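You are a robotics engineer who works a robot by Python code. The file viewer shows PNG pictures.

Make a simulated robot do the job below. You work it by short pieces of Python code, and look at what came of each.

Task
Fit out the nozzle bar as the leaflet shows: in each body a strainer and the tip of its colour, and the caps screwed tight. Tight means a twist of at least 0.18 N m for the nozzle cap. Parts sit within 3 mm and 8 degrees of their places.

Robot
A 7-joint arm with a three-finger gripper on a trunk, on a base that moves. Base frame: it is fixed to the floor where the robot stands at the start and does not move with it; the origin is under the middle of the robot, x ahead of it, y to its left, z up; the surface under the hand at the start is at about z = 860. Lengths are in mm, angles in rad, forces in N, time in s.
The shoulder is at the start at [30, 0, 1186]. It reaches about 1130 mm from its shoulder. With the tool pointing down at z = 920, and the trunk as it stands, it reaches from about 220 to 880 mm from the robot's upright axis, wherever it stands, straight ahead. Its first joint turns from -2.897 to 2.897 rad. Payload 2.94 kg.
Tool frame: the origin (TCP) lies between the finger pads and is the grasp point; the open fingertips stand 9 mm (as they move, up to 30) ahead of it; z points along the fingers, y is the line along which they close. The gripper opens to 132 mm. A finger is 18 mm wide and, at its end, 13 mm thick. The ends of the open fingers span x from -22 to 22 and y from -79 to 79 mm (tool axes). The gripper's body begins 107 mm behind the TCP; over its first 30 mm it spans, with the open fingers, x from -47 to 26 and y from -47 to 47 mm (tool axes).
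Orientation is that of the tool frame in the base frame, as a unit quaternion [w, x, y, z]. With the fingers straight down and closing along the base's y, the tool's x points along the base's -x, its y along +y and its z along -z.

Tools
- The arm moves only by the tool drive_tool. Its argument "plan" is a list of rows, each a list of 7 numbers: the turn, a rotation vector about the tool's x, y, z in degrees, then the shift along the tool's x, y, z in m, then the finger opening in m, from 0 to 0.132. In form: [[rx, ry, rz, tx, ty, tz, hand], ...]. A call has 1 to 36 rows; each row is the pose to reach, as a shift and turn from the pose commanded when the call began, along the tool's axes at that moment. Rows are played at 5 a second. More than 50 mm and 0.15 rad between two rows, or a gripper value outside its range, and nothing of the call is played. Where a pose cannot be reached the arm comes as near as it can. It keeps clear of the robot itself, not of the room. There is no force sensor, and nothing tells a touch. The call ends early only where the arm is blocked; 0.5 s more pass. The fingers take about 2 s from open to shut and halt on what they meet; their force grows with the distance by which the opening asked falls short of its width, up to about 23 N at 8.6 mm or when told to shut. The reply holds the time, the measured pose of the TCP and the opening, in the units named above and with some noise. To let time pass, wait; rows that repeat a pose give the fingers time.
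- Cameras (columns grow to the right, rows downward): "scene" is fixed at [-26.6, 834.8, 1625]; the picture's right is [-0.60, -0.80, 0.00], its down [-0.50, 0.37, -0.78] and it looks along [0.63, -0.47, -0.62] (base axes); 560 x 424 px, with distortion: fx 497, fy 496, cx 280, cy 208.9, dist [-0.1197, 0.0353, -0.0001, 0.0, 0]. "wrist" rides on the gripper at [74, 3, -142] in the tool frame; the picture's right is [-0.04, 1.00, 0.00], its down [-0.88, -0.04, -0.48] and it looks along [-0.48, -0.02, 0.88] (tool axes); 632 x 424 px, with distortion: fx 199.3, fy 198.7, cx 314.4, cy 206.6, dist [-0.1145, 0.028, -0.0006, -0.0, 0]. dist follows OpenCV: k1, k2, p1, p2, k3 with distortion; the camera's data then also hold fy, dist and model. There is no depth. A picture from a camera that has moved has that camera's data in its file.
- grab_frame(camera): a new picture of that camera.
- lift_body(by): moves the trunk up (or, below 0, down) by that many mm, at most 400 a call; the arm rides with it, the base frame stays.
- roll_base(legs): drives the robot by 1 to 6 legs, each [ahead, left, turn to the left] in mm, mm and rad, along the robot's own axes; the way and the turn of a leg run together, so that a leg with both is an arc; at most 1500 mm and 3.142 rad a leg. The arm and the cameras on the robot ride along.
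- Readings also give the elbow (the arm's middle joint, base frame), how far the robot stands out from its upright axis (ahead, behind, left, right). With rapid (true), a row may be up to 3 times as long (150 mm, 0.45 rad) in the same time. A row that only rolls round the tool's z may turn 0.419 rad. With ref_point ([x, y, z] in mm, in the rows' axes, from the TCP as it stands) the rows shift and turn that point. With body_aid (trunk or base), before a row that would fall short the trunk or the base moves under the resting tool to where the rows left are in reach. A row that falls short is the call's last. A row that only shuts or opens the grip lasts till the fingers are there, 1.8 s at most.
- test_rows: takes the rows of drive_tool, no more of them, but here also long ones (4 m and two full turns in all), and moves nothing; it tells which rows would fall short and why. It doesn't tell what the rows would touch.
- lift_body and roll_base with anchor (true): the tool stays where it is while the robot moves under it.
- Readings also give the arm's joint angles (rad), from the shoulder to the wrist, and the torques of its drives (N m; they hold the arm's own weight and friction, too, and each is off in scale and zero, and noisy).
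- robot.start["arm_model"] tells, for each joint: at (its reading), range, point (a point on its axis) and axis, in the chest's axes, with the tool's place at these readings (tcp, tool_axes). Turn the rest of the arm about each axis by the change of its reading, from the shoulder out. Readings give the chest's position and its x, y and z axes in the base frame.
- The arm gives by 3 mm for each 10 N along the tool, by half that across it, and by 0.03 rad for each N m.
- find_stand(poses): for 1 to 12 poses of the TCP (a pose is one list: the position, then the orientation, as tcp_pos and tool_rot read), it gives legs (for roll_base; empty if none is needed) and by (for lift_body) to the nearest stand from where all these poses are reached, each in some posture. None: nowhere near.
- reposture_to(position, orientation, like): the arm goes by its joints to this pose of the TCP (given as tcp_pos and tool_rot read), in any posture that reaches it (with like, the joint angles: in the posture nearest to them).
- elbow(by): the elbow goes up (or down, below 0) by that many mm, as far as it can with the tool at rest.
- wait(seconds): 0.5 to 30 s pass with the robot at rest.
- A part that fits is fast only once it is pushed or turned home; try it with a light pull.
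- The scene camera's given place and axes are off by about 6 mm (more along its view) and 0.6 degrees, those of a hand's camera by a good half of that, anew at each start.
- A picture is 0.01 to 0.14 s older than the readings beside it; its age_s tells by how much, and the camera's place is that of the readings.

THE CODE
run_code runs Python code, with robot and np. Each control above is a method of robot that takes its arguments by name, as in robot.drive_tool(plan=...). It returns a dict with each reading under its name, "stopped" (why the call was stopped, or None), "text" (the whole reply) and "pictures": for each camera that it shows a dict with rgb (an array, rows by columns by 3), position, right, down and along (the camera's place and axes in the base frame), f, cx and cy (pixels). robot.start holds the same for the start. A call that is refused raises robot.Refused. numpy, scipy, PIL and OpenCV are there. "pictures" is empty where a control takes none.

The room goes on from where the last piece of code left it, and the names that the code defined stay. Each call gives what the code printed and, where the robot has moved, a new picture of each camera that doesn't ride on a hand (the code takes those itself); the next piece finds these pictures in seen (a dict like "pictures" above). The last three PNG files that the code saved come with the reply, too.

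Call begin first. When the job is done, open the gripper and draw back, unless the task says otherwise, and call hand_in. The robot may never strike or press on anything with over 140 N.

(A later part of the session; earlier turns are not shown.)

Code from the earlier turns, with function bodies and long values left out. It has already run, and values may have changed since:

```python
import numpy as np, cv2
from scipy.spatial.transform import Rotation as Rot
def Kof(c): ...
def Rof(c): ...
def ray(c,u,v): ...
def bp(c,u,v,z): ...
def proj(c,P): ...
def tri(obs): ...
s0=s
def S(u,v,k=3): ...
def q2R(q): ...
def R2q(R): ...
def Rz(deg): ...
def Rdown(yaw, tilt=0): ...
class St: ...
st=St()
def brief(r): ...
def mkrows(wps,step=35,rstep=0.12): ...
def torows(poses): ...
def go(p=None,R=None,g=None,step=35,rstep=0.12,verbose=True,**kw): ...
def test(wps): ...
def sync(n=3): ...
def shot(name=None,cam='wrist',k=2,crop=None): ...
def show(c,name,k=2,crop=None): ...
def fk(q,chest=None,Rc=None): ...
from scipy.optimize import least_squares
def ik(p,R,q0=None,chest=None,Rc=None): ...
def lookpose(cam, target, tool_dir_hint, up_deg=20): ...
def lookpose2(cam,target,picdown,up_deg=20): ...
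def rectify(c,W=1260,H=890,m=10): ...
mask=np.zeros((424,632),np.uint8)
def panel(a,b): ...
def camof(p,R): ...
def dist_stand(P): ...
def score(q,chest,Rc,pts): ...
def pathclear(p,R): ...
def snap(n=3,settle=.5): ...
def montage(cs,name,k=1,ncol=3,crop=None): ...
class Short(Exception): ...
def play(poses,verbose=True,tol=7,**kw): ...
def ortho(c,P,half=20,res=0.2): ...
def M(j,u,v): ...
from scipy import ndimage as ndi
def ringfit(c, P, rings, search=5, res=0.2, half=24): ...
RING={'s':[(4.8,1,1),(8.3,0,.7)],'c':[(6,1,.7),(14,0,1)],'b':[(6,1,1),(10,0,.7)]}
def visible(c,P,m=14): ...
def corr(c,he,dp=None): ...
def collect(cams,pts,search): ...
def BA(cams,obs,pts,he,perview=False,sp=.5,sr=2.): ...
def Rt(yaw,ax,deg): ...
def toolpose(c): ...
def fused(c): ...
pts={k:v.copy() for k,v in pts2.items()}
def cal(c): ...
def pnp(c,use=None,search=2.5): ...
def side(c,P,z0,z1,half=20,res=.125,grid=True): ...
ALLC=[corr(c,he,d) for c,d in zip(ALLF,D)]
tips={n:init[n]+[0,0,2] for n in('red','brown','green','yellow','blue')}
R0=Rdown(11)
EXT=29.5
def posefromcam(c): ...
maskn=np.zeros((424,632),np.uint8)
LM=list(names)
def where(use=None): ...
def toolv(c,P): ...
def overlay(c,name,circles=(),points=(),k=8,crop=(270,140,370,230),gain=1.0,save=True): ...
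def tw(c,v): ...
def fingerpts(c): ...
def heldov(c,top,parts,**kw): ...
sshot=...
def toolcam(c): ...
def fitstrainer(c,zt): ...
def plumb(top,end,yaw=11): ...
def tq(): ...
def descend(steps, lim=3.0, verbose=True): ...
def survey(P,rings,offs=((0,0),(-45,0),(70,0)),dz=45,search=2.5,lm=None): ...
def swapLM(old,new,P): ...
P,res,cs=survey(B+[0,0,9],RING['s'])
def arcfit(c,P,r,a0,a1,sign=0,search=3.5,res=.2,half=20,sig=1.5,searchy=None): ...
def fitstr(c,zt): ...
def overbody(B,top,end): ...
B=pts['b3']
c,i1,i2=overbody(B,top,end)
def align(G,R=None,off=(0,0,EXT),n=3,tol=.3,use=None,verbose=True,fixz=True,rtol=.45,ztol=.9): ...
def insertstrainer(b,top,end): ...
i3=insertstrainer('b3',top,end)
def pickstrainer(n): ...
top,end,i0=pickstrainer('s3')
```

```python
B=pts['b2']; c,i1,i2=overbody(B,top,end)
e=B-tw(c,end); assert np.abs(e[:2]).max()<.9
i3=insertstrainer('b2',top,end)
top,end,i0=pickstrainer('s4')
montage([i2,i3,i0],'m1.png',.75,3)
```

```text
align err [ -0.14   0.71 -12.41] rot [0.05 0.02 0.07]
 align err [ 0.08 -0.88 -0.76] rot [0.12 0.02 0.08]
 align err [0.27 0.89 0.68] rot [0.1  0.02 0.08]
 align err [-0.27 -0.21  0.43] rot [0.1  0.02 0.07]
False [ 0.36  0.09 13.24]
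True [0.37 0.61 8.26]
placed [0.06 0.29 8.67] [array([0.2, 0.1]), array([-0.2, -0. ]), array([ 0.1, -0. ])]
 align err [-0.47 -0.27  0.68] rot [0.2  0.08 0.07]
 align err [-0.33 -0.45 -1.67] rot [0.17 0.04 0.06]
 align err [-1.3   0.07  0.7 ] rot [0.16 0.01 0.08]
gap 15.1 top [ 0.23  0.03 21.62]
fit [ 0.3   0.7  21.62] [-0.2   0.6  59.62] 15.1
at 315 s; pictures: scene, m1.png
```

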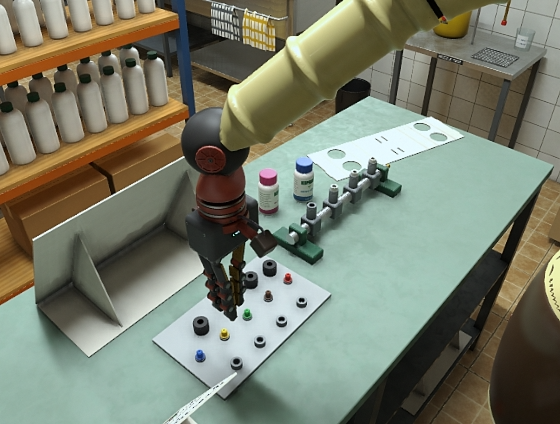

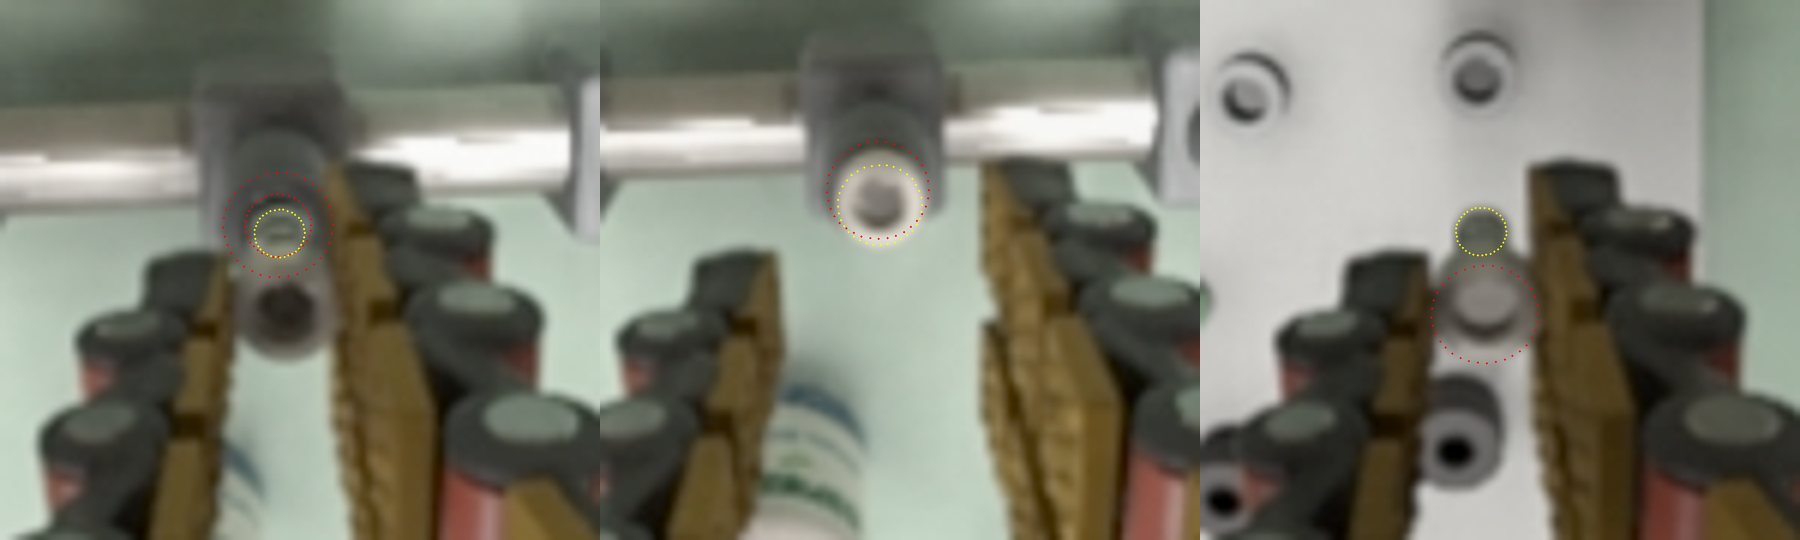

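```python
B=pts['b1']; c,i1,i2=overbody(B,top,end)
e=B-tw(c,end); assert np.abs(e[:2]).max()<.9
i3=insertstrainer('b1',top,end)
montage([i2,i3],'m1.png',.75,2)
go([600,200,1040],R0,g=0.132,verbose=False); robot.wait(seconds=1.5)
VS=[]
for P,R in [([620,200,1005],Rt(11,'y',-25)),([640,80,1005],Rt(11,'y',-25)),([680,80,1015],Rdown(11)),([670,200,1020],Rdown(11)),([660,140,1020],Rdown(-60)),([650,140,1020],Rdown(20)),([650,140,1020],Rdown(90))]:
    go(P,R,verbose=False); VS.append(snap())
show(VS[0],'w.png',4,(130,100,530,300))
```

```text
align err [ -1.61   1.36 -12.74] rot [ 0.06 -0.1   0.03]
 align err [ 0.69 -0.34  0.6 ] rot [ 0.11 -0.07  0.04]
 align err [ 0.52 -0.27 -0.38] rot [ 0.15 -0.08  0.09]
 align err [-0.18  0.04  0.38] rot [ 0.14 -0.05  0.1 ]
False [-0.39  0.02 13.01]
True [-0.2   0.68  8.42]
placed [0.07 0.3  8.26] [array([-0.1, -0. ]), array([-0.1,  0. ]), array([0.2, 0. ])]
at 361 s; pictures: scene, m1.png, w.png
```

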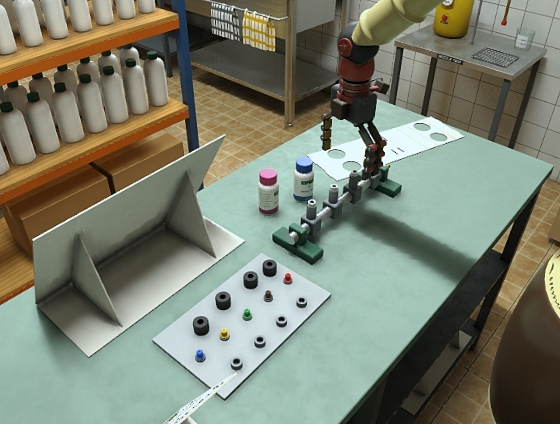

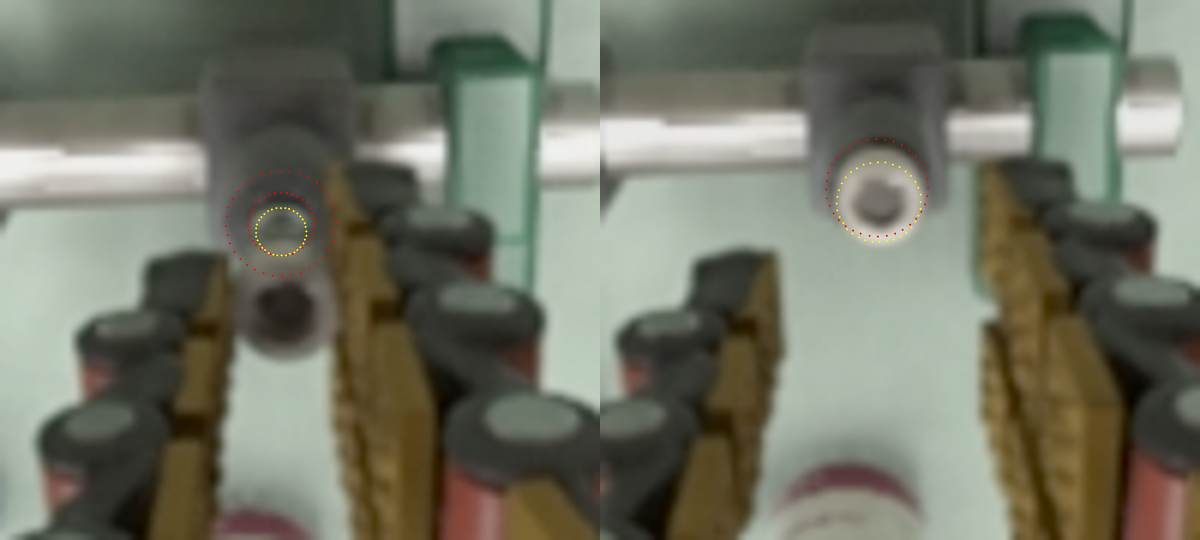

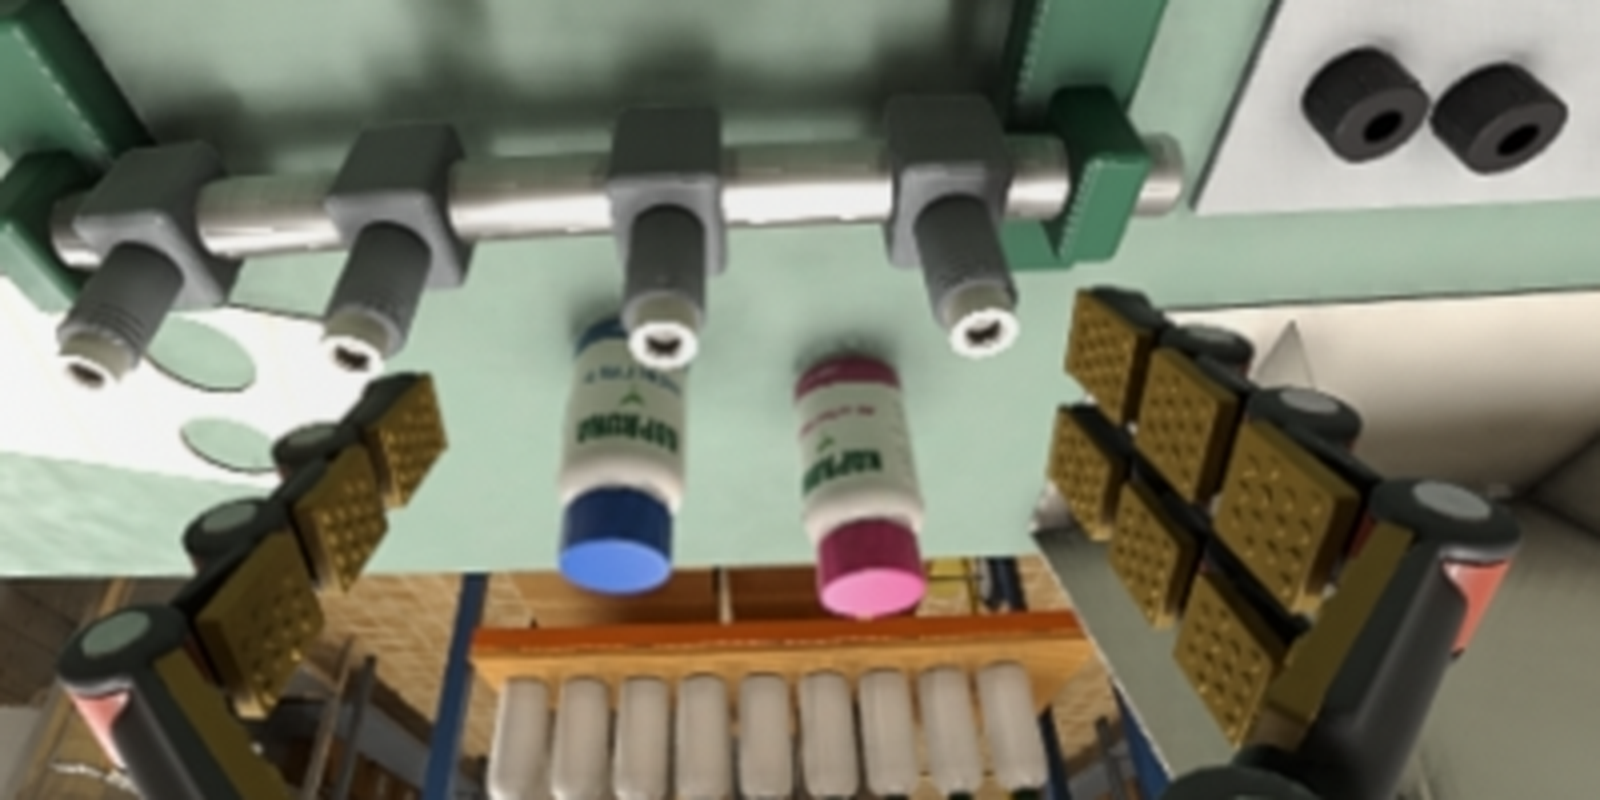

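```python
maskO=cv2.dilate(mask,np.ones((13,13),np.uint8)); maskN=cv2.dilate(maskn,np.ones((17,17),np.uint8))
def visible(c,P,m=14):
    X=Rof(c)@(P-c['position'])
    if X[2]<=0 or np.hypot(*X[:2])/X[2]>1.25: return False
    u,v=proj(c,P)[0]; mk=maskO if c.get('gap',132)>100 else maskN
    return m<u<632-m and m<v<424-m and not mk[int(v),int(u)]
# bottle lids from the earlier, bundle-adjusted views
VBc=ALLC[9:15]
Pb,res=tri([(VBc[0],*M(0,383,143)),(VBc[2],*M(2,1381,247)),(VBc[3],*M(3,211,546)),(VBc[5],*M(5,1260,405))]);print(Pb,res)
Pp,res=tri([(VBc[1],*M(1,983,179)),(VBc[2],*M(2,1451,258)),(VBc[3],*M(3,254,588)),(VBc[5],*M(5,1191,463))]);print(Pp,res)
montage([ortho(c,P,30,.3) for P in (Pb,Pp) for c in VBc],'m1.png',1,6)
def miniBA(snaps,free,fixed,search=2.5,iters=2):
    cams=[cal(c) for c in snaps]; cur=cams
    for it in range(iters):
        ob=[(j,n,proj(c,ringfit(c,pts[n],RING[n[0]],search,half=28)[0])[0]) for j,c in enumerate(cur) for n in free+fixed if visible(c,pts[n]) and np.linalg.norm(c['position']-pts[n])<330]
        def f(x):
            P=dict(pts); P.update({n:x[3*i:3*i+3] for i,n in enumerate(free)}); D=x[3*len(free):].reshape(-1,6)
            cc=[corr(c,np.zeros(6),d) for c,d in zip(cams,D)]
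            return np.r_[np.concatenate([proj(cc[j],P[n])[0]-u for j,n,u in ob])/.2,(D/np.array([.4]*3+[1.2]*3)).ravel()]
        s=least_squares(f,np.r_[np.concatenate([pts[n] for n in free]),np.zeros(6*len(cams))],loss='soft_l1')
        for i,n in enumerate(free): pts[n]=s.x[3*i:3*i+3].copy()
        cur=[corr(c,np.zeros(6),d) for c,d in zip(cams,s.x[3*len(free):].reshape(-1,6))]
    print('median',np.median(np.abs(s.fun[:2*len(ob)]))*.2,{n:sum(o[1]==n for o in ob) for n in free+fixed})
    return cur
for n in ('sb1','sb2','sb3','sb4'): print(n,pts[n]-pts[n[1:]])
```

```text
[761.08 176.83 966.46] [array([-0.9,  0.8]), array([0.1, 0.4]), array([ 1. , -0.5]), array([-1.5, -1. ])]
[772.17 278.63 965.4 ] [array([-3.4, -1.3]), array([0.1, 1.1]), array([1.4, 1.7]), array([-0.5, -1.7])]
sb1 [0.07 0.3  8.26]
sb2 [0.06 0.29 8.67]
sb3 [-0.04 -0.94  7.74]
sb4 [0.8  0.48 8.19]
at 361 s; pictures: m1.png
```

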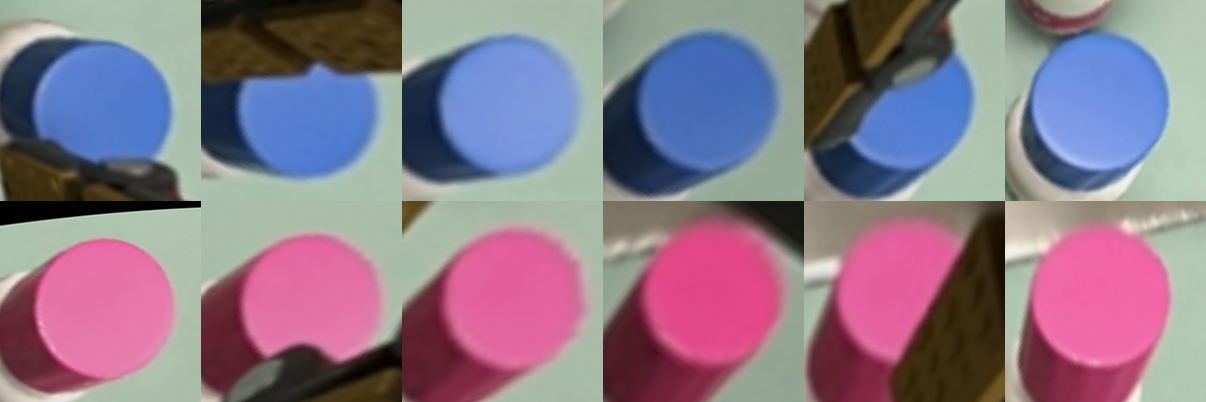

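```python
RING['L']=[(20.7,0,1)]
_rf=ringfit
def ringfit(c,P,rings,search=5,res=0.2,half=28): return _rf(c,P,rings,search,res,half)
for n,P in (('Lb',Pb+[0,0,2]),('Lp',Pp+[0,0,3])):
    for it in range(2):
        ob=[(c,proj(c,ringfit(c,P,RING['L'],3.5)[0])[0]) for c in ALLC[9:22] if visible(c,P,30) and np.linalg.norm(c['position']-P)<300]
        s=least_squares(lambda X:np.concatenate([proj(c,X)[0]-u for c,u in ob])/.2,P,loss='soft_l1'); P=s.x
    print(n,P,len(ob),np.median(np.abs(s.fun))*.2); pts[n]=P
cur=miniBA(VS,['sb1','sb2','sb3','sb4'],['Lb','Lp','c1','c2','c3'])
for n in ('sb1','sb2','sb3','sb4'): print(n,pts[n]-pts[n[1:]])
montage([side(cur[j],pts[n],935,985) for j,n in ((0,'sb1'),(0,'sb2'),(1,'sb3'),(1,'sb4'))],'m1.png',1,4)
montage([ortho(c,pts[n],14,.14) for n in ('sb1','sb2','sb3','sb4') for c in cur],'m2.png',1,7)
```

```text
Lb [758.06 174.32 971.5 ] 6 0.13579999958355415
Lp [768.76 274.56 971.33] 4 0.17458781726936934
median 0.08204146688443359 {'sb1': 6, 'sb2': 6, 'sb3': 7, 'sb4': 7, 'Lb': 5, 'Lp': 5, 'c1': 1, 'c2': 0, 'c3': 0}
sb1 [-0.63  0.12  8.84]
sb2 [-0.64  0.23  9.04]
sb3 [-0.83 -0.7   8.64]
sb4 [0.05 0.57 8.59]
at 361 s; pictures: m1.png, m2.png
```

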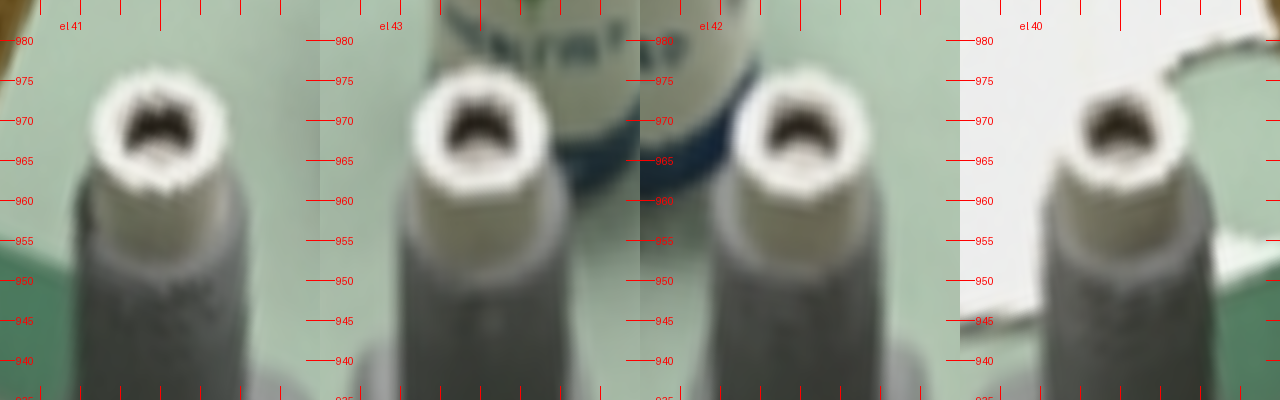

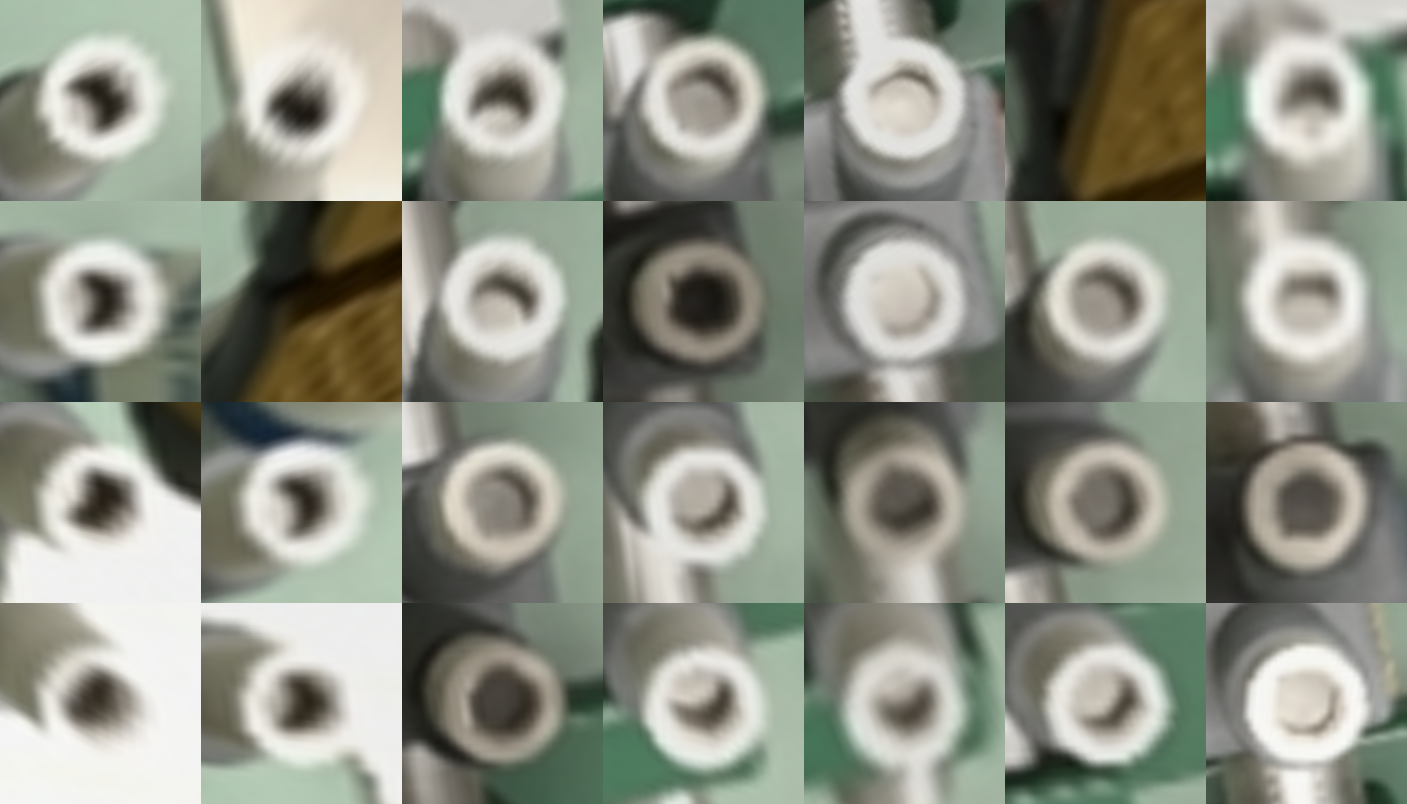

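```python
for n in ('sb1','sb2','sb3','sb4','Lb','Lp'): pts[n]=pts[n]+[.45,0,-.4]
for n in tips: pts['t'+n]=tips[n].copy()
LM=['sb1','sb2','sb3','sb4','Lb','Lp','c1','c2','c3','c4','tred','tbrown','tgreen','tyellow','tblue']
# empty strainer holders as landmarks
RING['h']=[(6,1,1),(10,0,.7)]
go([600,250,1060],Rdown(50),verbose=False); go([520,400,1040],R0,verbose=False)
VH=[]
for P,R in [([500,470,960],R0),([470,550,960],R0),([490,500,965],Rdown(-50)),([490,500,965],Rdown(10)),([490,500,965],Rdown(70))]:
    go(P,R,verbose=False); VH.append(snap())
for i in range(1,5): pts['h%d'%i]=np.r_[pts['s%d'%i][:2],878.]
cur=miniBA(VH,['h1','h2','h3','h4'],['c1','c2','c3','c4','tred','tbrown','tgreen','tyellow','tblue'])
for i in range(1,5): print(pts['h%d'%i],pts['s%d'%i])
LM+=['h1','h2','h3','h4']
XT=6.5
def overtip(n):
    P=pts[n]; off=np.array([XT,0,EXT])
    go([*st.p[:2],max(st.p[2],965)],R0,verbose=False)
    go(np.r_[P[:2],930]-R0@off,R0,g=0.026,verbose=False)
    if st.last['finger_gap']>28: robot.wait(seconds=1.5)
    go(np.r_[P[:2],896]-R0@off,verbose=False)
    c=align([*P[:2],896],R0,off,n=2,tol=.5)
    go(st.p+[0,0,877-tw(c,off)[2]],step=10,verbose=False)
    c=align([*P[:2],877],R0,off,n=3,tol=.5)
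    return c
c=overtip('tyellow')
overlay(c,'w.png',[(pts['tyellow'],5,'red'),(pts['tyellow']-[0,0,14],8,'red')],fingerpts(c),gain=1.4);
```

```text
median 0.09971043894448428 {'h1': 5, 'h2': 5, 'h3': 5, 'h4': 5, 'c1': 3, 'c2': 4, 'c3': 5, 'c4': 4, 'tred': 2, 'tbrown': 4, 'tgreen': 5, 'tyellow': 4, 'tblue': 3}
[480.5  404.27 879.55] [480.67 403.85 904.38]
[466.74 464.08 877.75] [466.57 464.04 904.21]
[452.55 524.37 878.99] [452.4  524.37 904.14]
[438.24 584.26 879.7 ] [438.19 584.44 904.76]
 align err [-1.81 -1.75  0.5 ] rot [0.16 0.01 0.34]
 align err [ 0.31  0.24 -0.21] rot [0.17 0.01 0.33]
 align err [ 0.15  1.22 -0.31] rot [ 0.18 -0.01  0.37]
 align err [0.71 0.45 0.54] rot [ 0.18 -0.    0.33]
 align err [-0.48 -0.07 -0.19] rot [0.16 0.08 0.37]
at 388 s; pictures: scene, w.png
```

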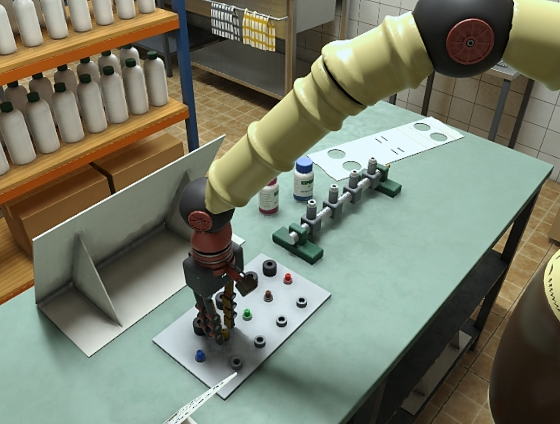

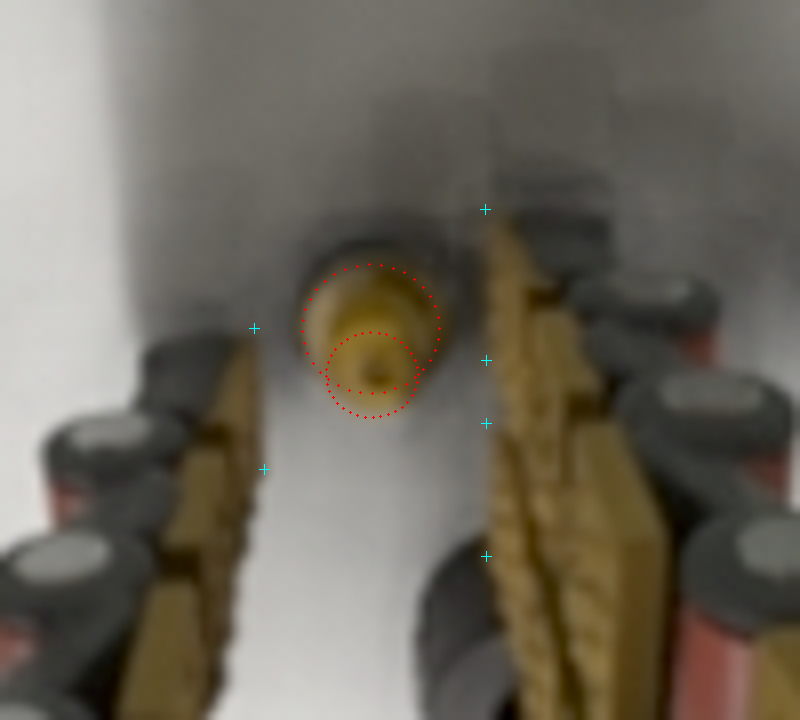

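```python
XT=6.1
n='tyellow';P=pts[n]
c=align([*P[:2],877],R0,[XT,0,EXT],n=3,tol=.45)
def griptip(n):
    P=pts[n]; LM.remove(n)
    go(g=0.005,verbose=False); robot.wait(seconds=.5)
    c2=where(); ht=toolv(c2,P); print('gap',c2['gap'],'top',ht)
    i1=overlay(c2,'',[(P,5,'red'),(P-[0,0,14],8,'red')],gain=1.5,save=False)
    assert 7.5<c2['gap']<11
    go(st.p+[0,0,12],step=5,verbose=False); go(st.p+[0,0,70],step=25,verbose=False)
    c=where(); print(c['gap'])
    return ht,i1,heldov(c,ht,[(0,5,'red'),(14,8,'red'),(16.5,8,'cyan')],gain=1.3)
ht,i1,i2=griptip(n)
montage([i1,i2],'m1.png',1,2)
```

```text
align err [-0.78  0.33 -0.1 ] rot [0.17 0.12 0.35]
 align err [ 0.06  0.29 -0.11] rot [0.16 0.02 0.36]
gap 11.1 top [ 6.39  0.05 18.58]
Traceback (most recent call last):
  File "code46", line 14, in <module>
    ht,i1,i2=griptip(n)
             ~~~~~~~^^^
  File "code46", line 10, in griptip
    assert 7.5<c2['gap']<11
           ^^^^^^^^^^^^^^^^
AssertionError
at 391 s; pictures: scene
```

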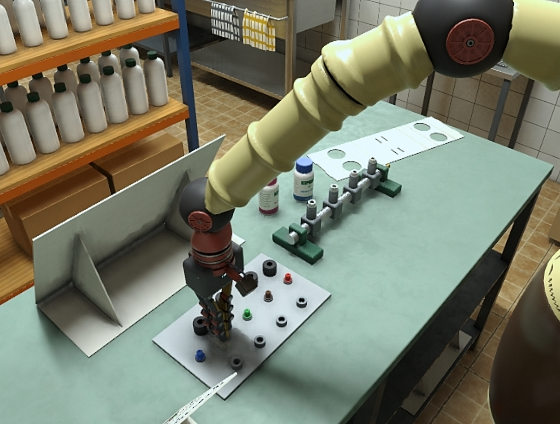

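```python
c2=where(); ht=toolv(c2,P); print(c2['gap'],ht)
i1=overlay(c2,'',[(P,5,'red'),(P-[0,0,14],8,'red')],gain=1.6,save=False)
go(st.p+[0,0,12],step=5,verbose=False); go(st.p+[0,0,70],step=25,verbose=False)
c=where(); print(c['gap'])
montage([i1,heldov(c,ht,[(0,5,'red'),(14,8,'red'),(16.5,8,'cyan')],gain=1.3)],'m1.png',1,2)
```

```text
11.1 [ 6.46  0.01 18.64]
11.1
at 394 s; pictures: scene, m1.png
```

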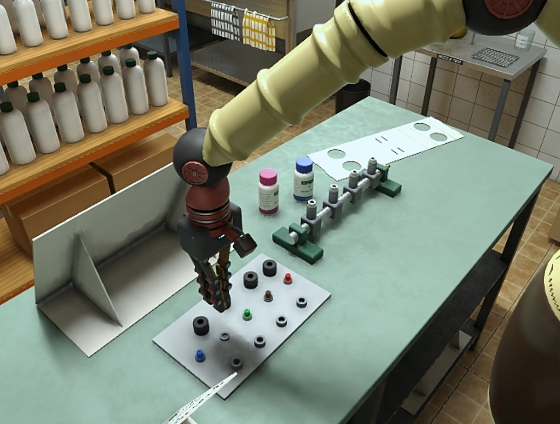

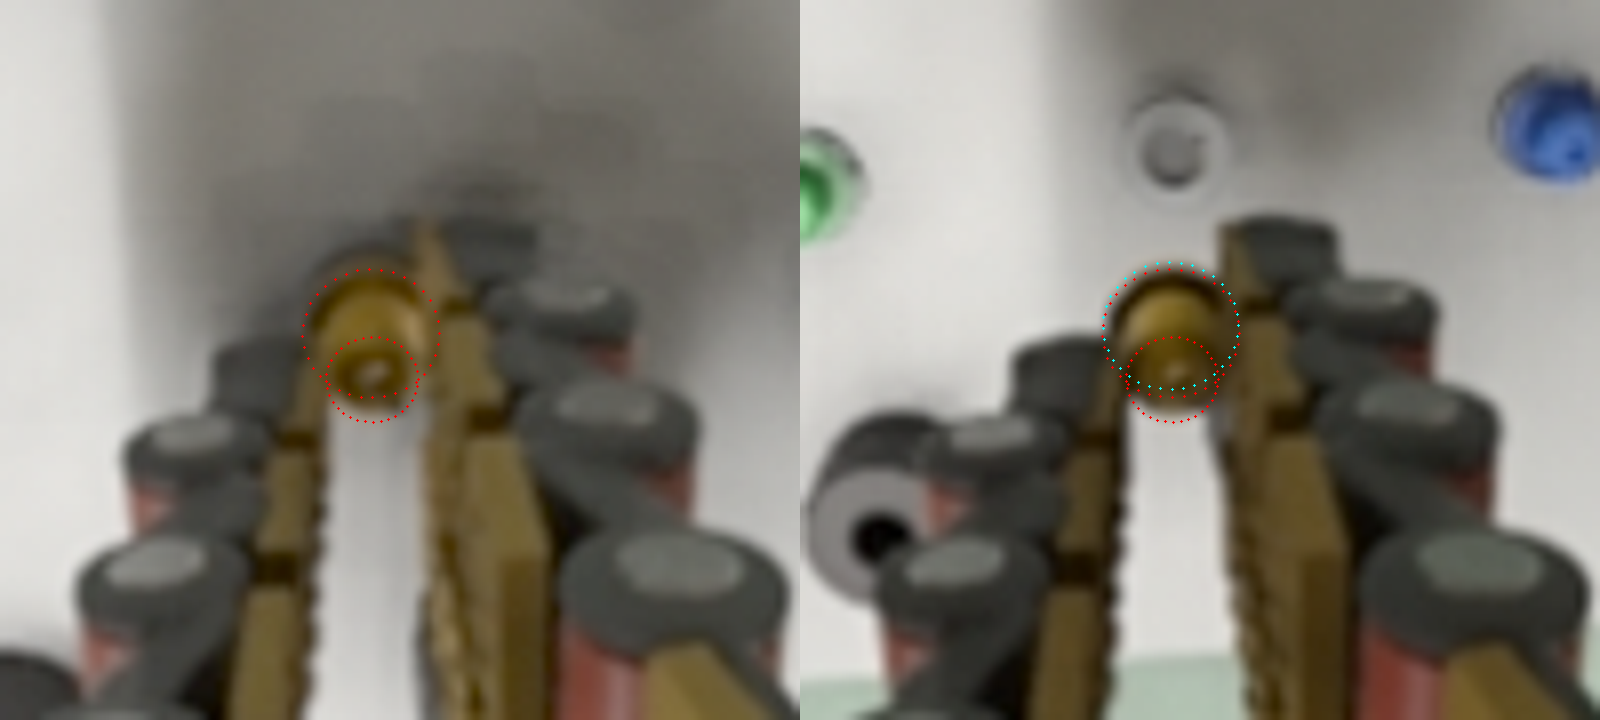

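```python
def showscene(Pn=np.array([215,650,1435.]),yaws=(53,-37,-127),dz=-35,half=40,k=7):
    go([*st.p[:2],max(st.p[2],1050)],verbose=False)
    go([400,480,1250],Rdown(30),verbose=False); ims=[]
    for y in yaws:
        go(Pn,Rdown(y),verbose=False); ims.append(sshot())
    u,v=proj(s0,Pn+[0,0,dz])[0].astype(int)
    montage(ims,'m1.png',k,len(ims),(u-half,v-half,u+half,v+half))
    return ims
r=test([([400,480,1250],Rdown(30)),([260,690,1385],Rdown(53))]); print(proj(s0,[260,690,1350]))
ims=showscene(np.array([260,690,1385.]),yaws=(63,-27,-117))
```

```text
every row is in reach
[[214.7  231.62]]
PROBLEM 1.5652475842498528 13.033828013007676 clock: 407.7
tcp_pos: [261.4, 690.7, 1385.0]
tool_rot: [0.001, 0.788, 0.616, -0.002]
finger_gap: 11.1
joint angles: [-1.192, 0.325, 0.229, 1.08, 0.002, 1.506, 3.007]
joint torques: [1.17, -38.68, -26.71, -9.56, -0.21, 0.09, -0.06]
elbow: [104.9, 299.8, 1641.8]
out of reach, approached as far as the arm can: row 13 (row 13: joint 7 at its end (1 is at the shoulder); short by 1.0 mm and 0.122 rad)
joints allow a turn about the tool's z of: [0.0, -5.934]
trunk travel left (down, up): [-325.0, 215.0]
robot x, y, heading: [-8.3, 91.1, -0.004]
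stands out: [321.0, 275.0, 696.0, 270.0]
chest position: [-6.1, 96.3, 1260.2]
chest axes: [[1.0, -0.0002, -0.0022], [0.0002, 1.0, -0.0051], [0.0022, 0.0051, 1.0]]
Traceback (most recent call last):
  File "code48", line 11, in <module>
    ims=showscene(np.array([260,690,1385.]),yaws=(63,-27,-117))
  File "code48", line 6, in showscene
    go(Pn,Rdown(y),verbose=False); ims.append(sshot())
    ~~^^^^^^^^^^^^^^^^^^^^^^^^^^^
  File "code3", line 37, in go
    return play(mkrows([(p,R,g)],step,rstep),verbose,**kw)
  File "code22", line 11, in play
    print('PROBLEM',e,er,r['text']); raise Short()
                                     ^^^^^^^^^^^^^
Short
at 408 s; pictures: scene
```

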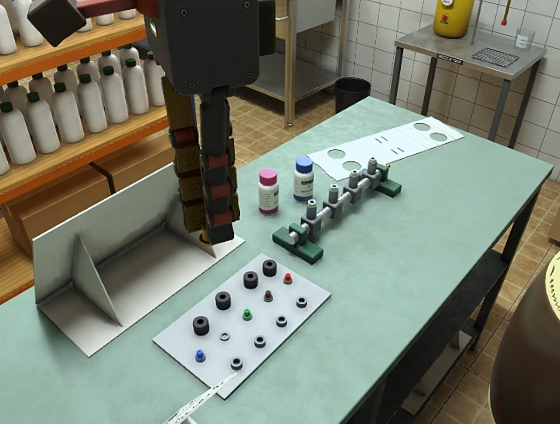

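```python
sync(2)
Pn=np.array([260,690,1385.])
go(Pn,Rdown(-27))
Ra=Rt(-27,'y',38); Rb=Rt(63,'x',-38); print(Ra[:,2],Rb[:,2])
r=test([(Pn,Ra),(Pn,Rb)]); ims=[]
if 'every row' in r['text']:
    for R in (Ra,Rb):
        go(Pn,R); c=sshot(); u,v=proj(s0,Pn+R@[6,0,30])[0].astype(int); ims.append(c['rgb'][v-35:v+35,u-35:u+35])
    montage(ims,'m1.png',10,2)
```

```text
t 411.5 tcp [258.1, 690.3, 1385.4] err [-1.9  0.3  0.4] rerr [ 0.14  0.08 -0.18] gap 11.1 stop None q [-1.196, 0.316, 0.23, 1.093, 0.0, 1.496, 1.669]
[-0.55  0.28 -0.79] [-0.55  0.28 -0.79]
every row is in reach
t 413.2 tcp [259.9, 690.5, 1384.1] err [-0.1  0.5 -0.9] rerr [ 0.64 -0.09 -0.25] gap 11.1 stop None q [-0.937, 0.304, 0.29, 1.166, 0.661, 1.508, 1.319]
t 416.9 tcp [259.7, 689.3, 1384.3] err [-0.3 -0.7 -0.7] rerr [ 0.42  0.03 -0.22] gap 11.1 stop None q [-0.937, 0.271, 0.37, 1.107, 0.658, 1.52, -0.241]
at 417 s; pictures: scene, m1.png
```

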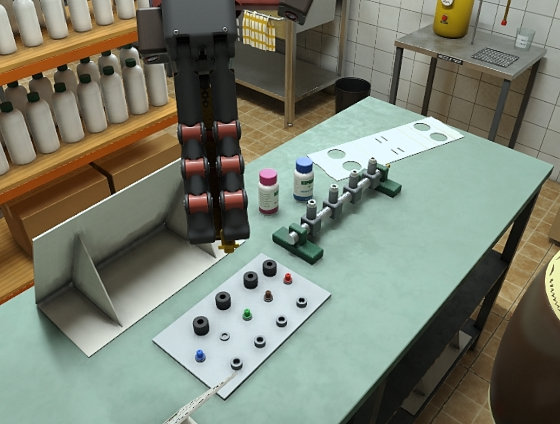

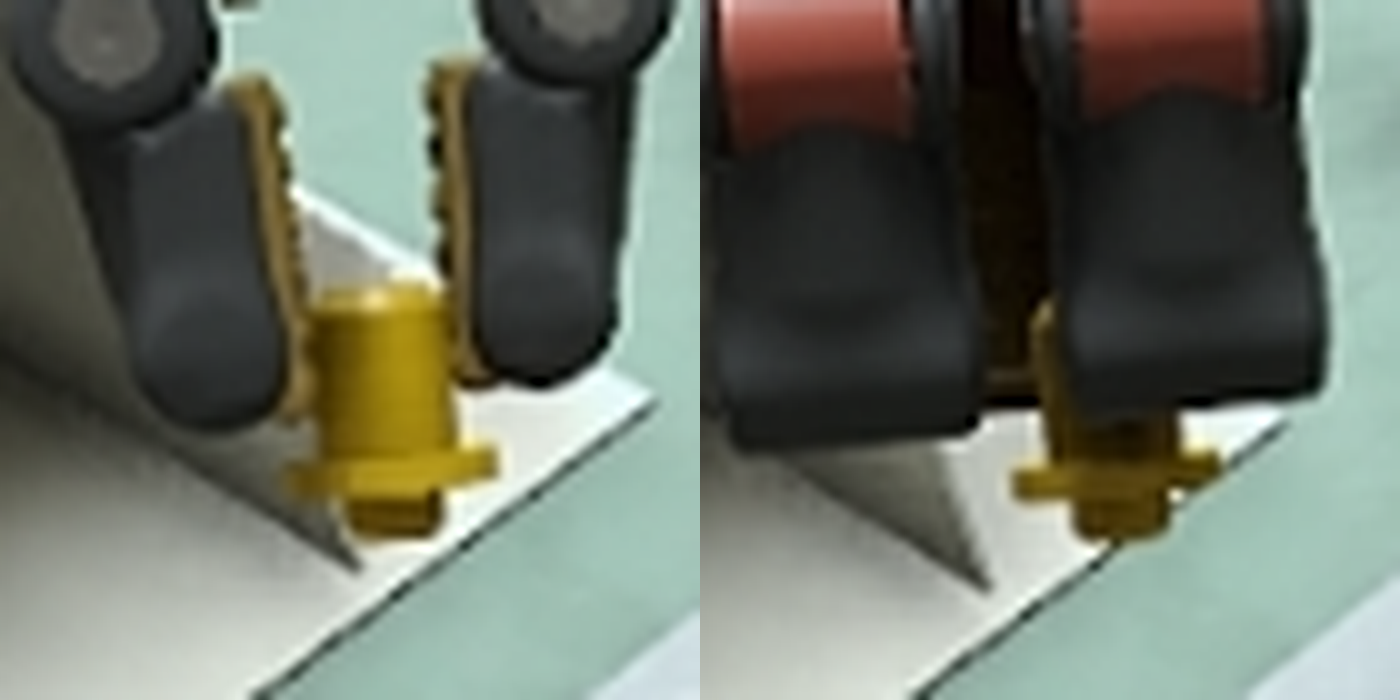

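```python
go(Pn,Rdown(30),verbose=False); go([400,480,1250],R0,verbose=False); go([560,250,1080],R0,verbose=False)
def overseat(sb,ht):
    Sx=pts[sb]; end=np.array([ht[0],ht[1],ht[2]+21.3])
    go([*st.p[:2],max(st.p[2],1045)],verbose=False)
    go(Sx+[0,0,35]-R0@end,R0,verbose=False)
    c=align(Sx+[0,0,30],R0,end,n=1)
    i1=overlay(c,'',[(Sx,8,'red'),(Sx,5,'red'),(tw(c,end-[0,0,4]),8,'cyan')],gain=1.3,save=False)
    e=Sx+[0,0,3]-tw(c,end)
    go(st.p+e*[.7,.7,1],step=10,verbose=False)
    if sb in LM: LM.remove(sb)
    c=align(Sx+[0,0,3],R0,end,tol=.35,n=4)
    i2=overlay(c,'',[(Sx,8,'red'),(Sx,5,'red'),(tw(c,end-[0,0,4]),8,'cyan')],gain=1.3,save=False)
    return c,end,i1,i2
c,end,i1,i2=overseat('sb4',ht)
montage([i1,i2],'m1.png',1,2)
```

```text
align err [1.38 0.05 0.06] rot [-0.14  0.01  0.28]
 align err [ 0.99  0.72 -1.12] rot [-0.05 -0.02  0.28]
 align err [-0.54 -0.76  0.38] rot [-0.01 -0.03  0.24]
 align err [ 0.29 -0.22  0.48] rot [-0.06 -0.03  0.25]
at 433 s; pictures: scene, m1.png
```

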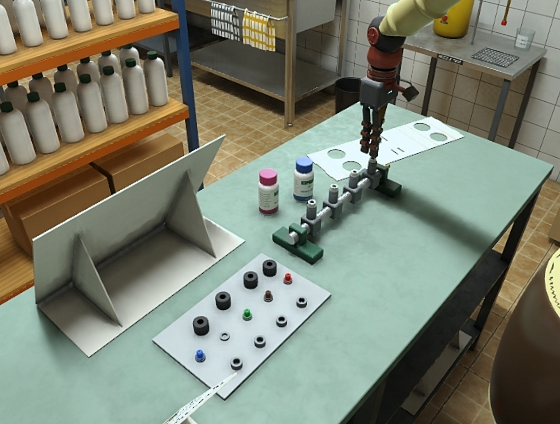

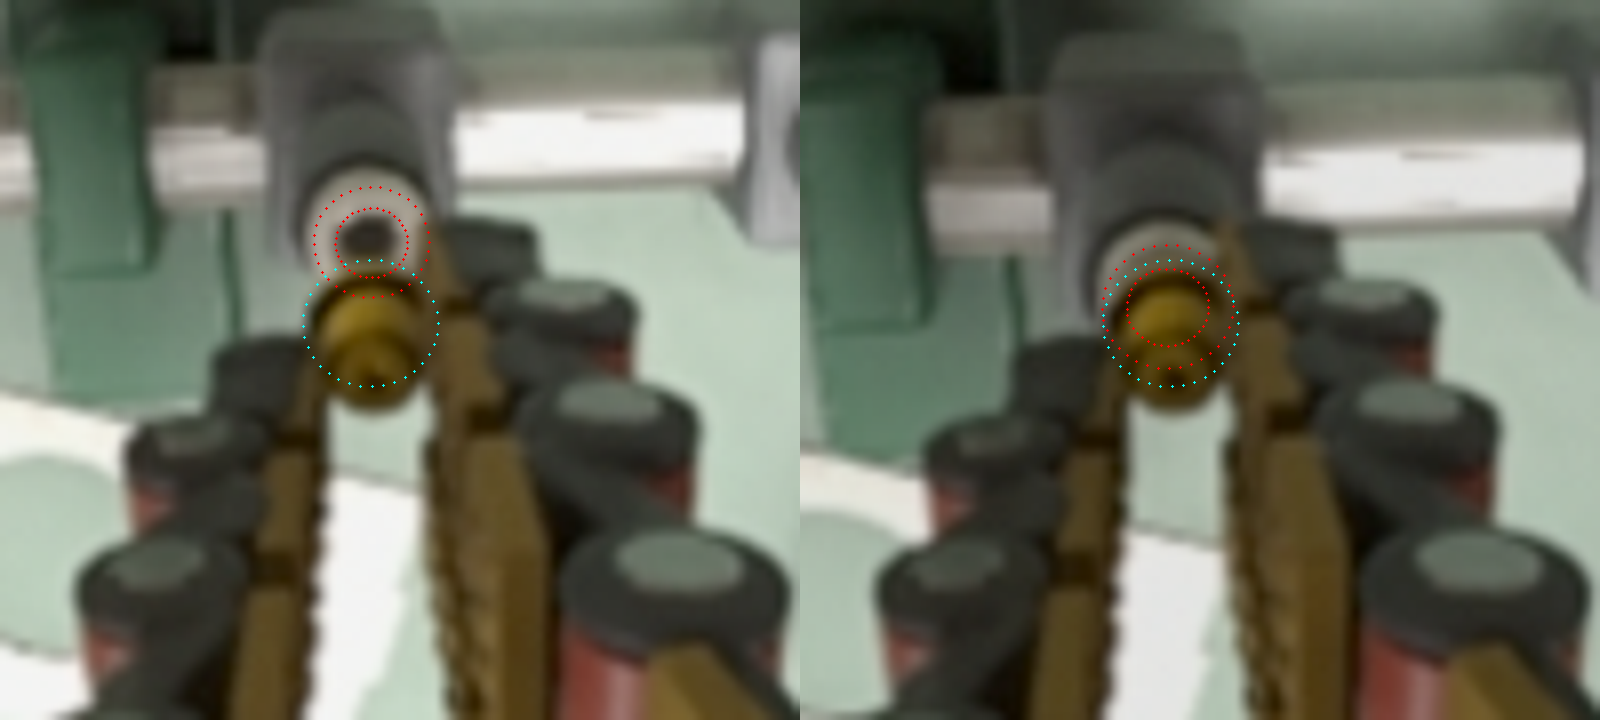

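```python
Sx=pts['sb4']; end=np.array([5.9,0.1,end[2]])
go(st.p+[-.2,-.4,-1],verbose=False)
touch=descend([.8,1,1,1,1,1,1,1,1],lim=2.5)
c=where(); print(touch,tw(c,end)-Sx)
overlay(c,'w.png',[(Sx,8,'red'),(tw(c,end-[0,0,4]),8,'cyan')],gain=1.4);
```

```text
down 0.8 tcp [678.2, 27.0, 1009.7] dz -3.9 F 0.0 [  0.3  -43.62 -28.55  -7.73  -0.26   0.33]
  down 1.8 tcp [678.4, 27.6, 1007.8] dz -4.8 F 0.8 [  0.89 -43.56 -27.82  -7.29  -0.17  -0.03]
  down 2.8 tcp [678.9, 27.2, 1007.5] dz -4.1 F 0.0 [  1.1  -42.76 -29.11  -7.    -0.11   0.34]
  down 3.8 tcp [678.5, 26.5, 1007.7] dz -2.9 F 0.4 [  0.25 -43.7  -27.72  -7.36  -0.3    0.08]
  down 4.8 tcp [677.3, 27.4, 1004.4] dz -5.2 F -0.7 [  0.87 -44.05 -28.28  -6.77  -0.32   0.06]
  down 5.8 tcp [678.2, 26.1, 1004.1] dz -4.5 F 0.9 [  1.07 -43.22 -27.67  -7.58  -0.1    0.21]
  down 6.8 tcp [677.8, 26.3, 1002.2] dz -5.4 F 1.1 [  0.32 -42.6  -27.81  -7.29  -0.29   0.32]
  down 7.8 tcp [677.8, 26.3, 1002.2] dz -4.4 F 5.1 [ -0.02 -39.78 -26.18  -6.36  -0.29  -0.19]
True [ 0.26  0.25 -5.82]
at 439 s; pictures: scene, w.png
```

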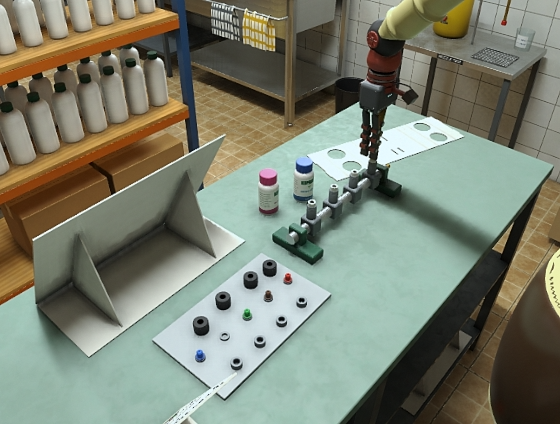

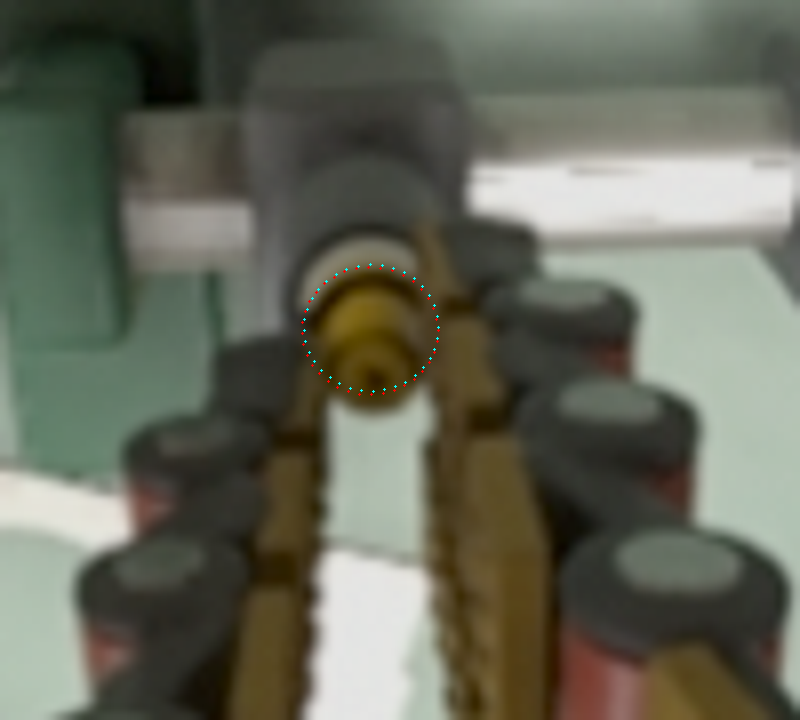

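```python
def resync():
    # re-centre my tracked command on the measured pose (free air only)
    f=fused(snap(1,.5)); st.p=f['p'].copy(); st.R=f['R'].copy()
def releasetip(sb,n):
    Sx=pts[sb]
    go(st.p+[0,0,.9],verbose=False); go(g=0.026,verbose=False); go(st.p+[0,0,35],step=10,verbose=False); resync()
    P,res,cs=survey(Sx+[0,0,16],RING['t'],dz=30); print('tip top',P-Sx,'vs body',P-pts[sb[1:]],res)
    pts['tb'+sb[2]]=P
    return [overlay(c,'',[(Sx,8,'red'),(P,5,'cyan')],gain=1.4,save=False,crop=tuple((np.tile(proj(c,P)[0],2)+[-35,-35,35,35]).astype(int))) for c in cs]
ii=releasetip('sb4','tyellow'); montage(ii,'m1.png',1,3)
```

```text
tip top [ 0.13 -0.05 15.46] vs body [ 0.63  0.51 23.65] [array([-0.5, -0. ]), array([0.5, 0. ]), array([-0.1,  0. ])]
at 447 s; pictures: scene, m1.png
```

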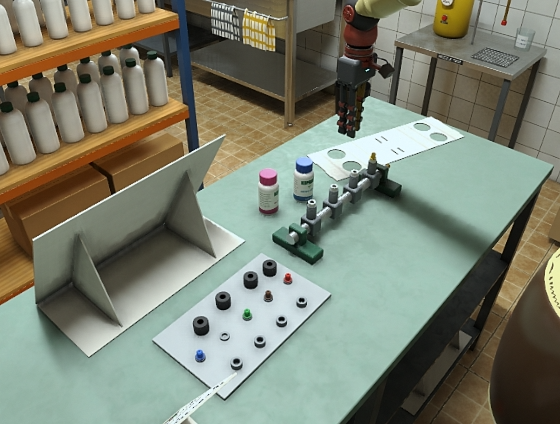

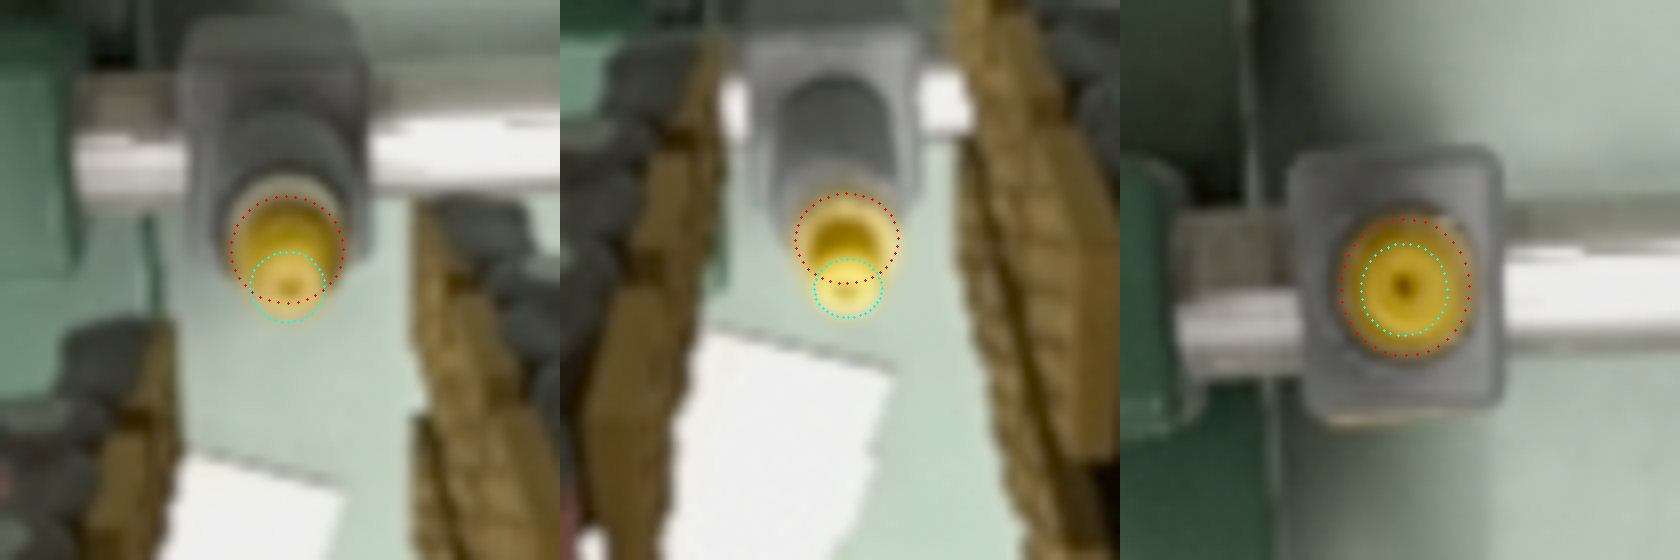

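```python
LM.append('tb4')
def overtip(n):
    P=pts[n]; off=np.array([XT,0,EXT])
    go([*st.p[:2],max(st.p[2],1050)],R0,verbose=False)
    go([530,350,1050],verbose=False)
    go(np.r_[P[:2],950]-R0@off,R0,g=0.026,verbose=False)
    go(np.r_[P[:2],896]-R0@off,verbose=False)
    c=align([*P[:2],896],R0,off,n=2,tol=.5)
    go(st.p+[0,0,876-tw(c,off)[2]],step=10,verbose=False)
    c=align([*P[:2],876],R0,off,n=4,tol=.45)
    return c,overlay(c,'',[(P,5,'red'),(P-[0,0,13],8,'red')],fingerpts(c),gain=1.5,save=False)
def griptip(n):
    P=pts[n]; LM.remove(n)
    go(g=0.005,verbose=False); robot.wait(seconds=.5)
    c2=where(); ht=toolv(c2,P); print('gap',c2['gap'],'top',ht)
    assert 9.5<c2['gap']<12
    go(st.p+[0,0,12],step=5,verbose=False); go(st.p+[0,0,70],step=25,verbose=False)
    c=where(); print(c['gap'])
    return ht,heldov(c,ht,[(1,5,'red'),(15.5,8,'cyan')],gain=1.3)
def overseat(sb,ht):
    Sx=pts[sb]; end=np.array([ht[0]-.3,ht[1],ht[2]+19.5])
    go([*st.p[:2],max(st.p[2],1050)],verbose=False)
    go(Sx+[0,0,42]-R0@end,R0,verbose=False)
    c=align(Sx+[0,0,30],R0,end,n=1)
    i1=overlay(c,'',[(Sx,8,'red'),(Sx,5,'red'),(tw(c,end-[0,0,4]),8,'cyan')],gain=1.3,save=False)
    e=Sx+[0,0,3]-tw(c,end)
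    go(st.p+e*[.7,.7,1],step=10,verbose=False)
    if sb in LM: LM.remove(sb)
    c=align(Sx+[0,0,3],R0,end,tol=.35,n=4)
    i2=overlay(c,'',[(Sx,8,'red'),(Sx,5,'red'),(tw(c,end-[0,0,4]),8,'cyan')],gain=1.3,save=False)
    return c,end,i1,i2
c,ia=overtip('tblue'); ht,ib=griptip('tblue')
c,end,i1,i2=overseat('sb3',ht)
montage([ia,ib,i1,i2],'m1.png',.8,2)
```

```text
align err [-0.62 -0.29  1.05] rot [ 0.02 -0.21  0.21]
 align err [-1.27 -0.26  0.31] rot [ 0.02 -0.2   0.19]
 align err [ 0.42  0.63 -0.64] rot [ 0.06 -0.26  0.25]
 align err [0.28 0.9  0.16] rot [ 0.02 -0.17  0.2 ]
 align err [ 0.63 -0.25 -0.07] rot [-0.01 -0.26  0.23]
 align err [-0.68  0.1   0.13] rot [ 0.   -0.22  0.21]
 align err [0.17 0.06 0.45] rot [ 0.02 -0.19  0.2 ]
gap 11.1 top [ 5.73  0.41 16.82]
11.1
 align err [ -0.62   0.09 -12.41] rot [ 0.04 -0.32  0.17]
 align err [-0.09 -0.02  0.44] rot [ 0.08 -0.34  0.2 ]
 align err [-0.51 -0.41 -0.15] rot [ 0.09 -0.33  0.23]
 align err [-0.2   0.33  0.45] rot [ 0.06 -0.32  0.22]
at 479 s; pictures: scene, m1.png
```

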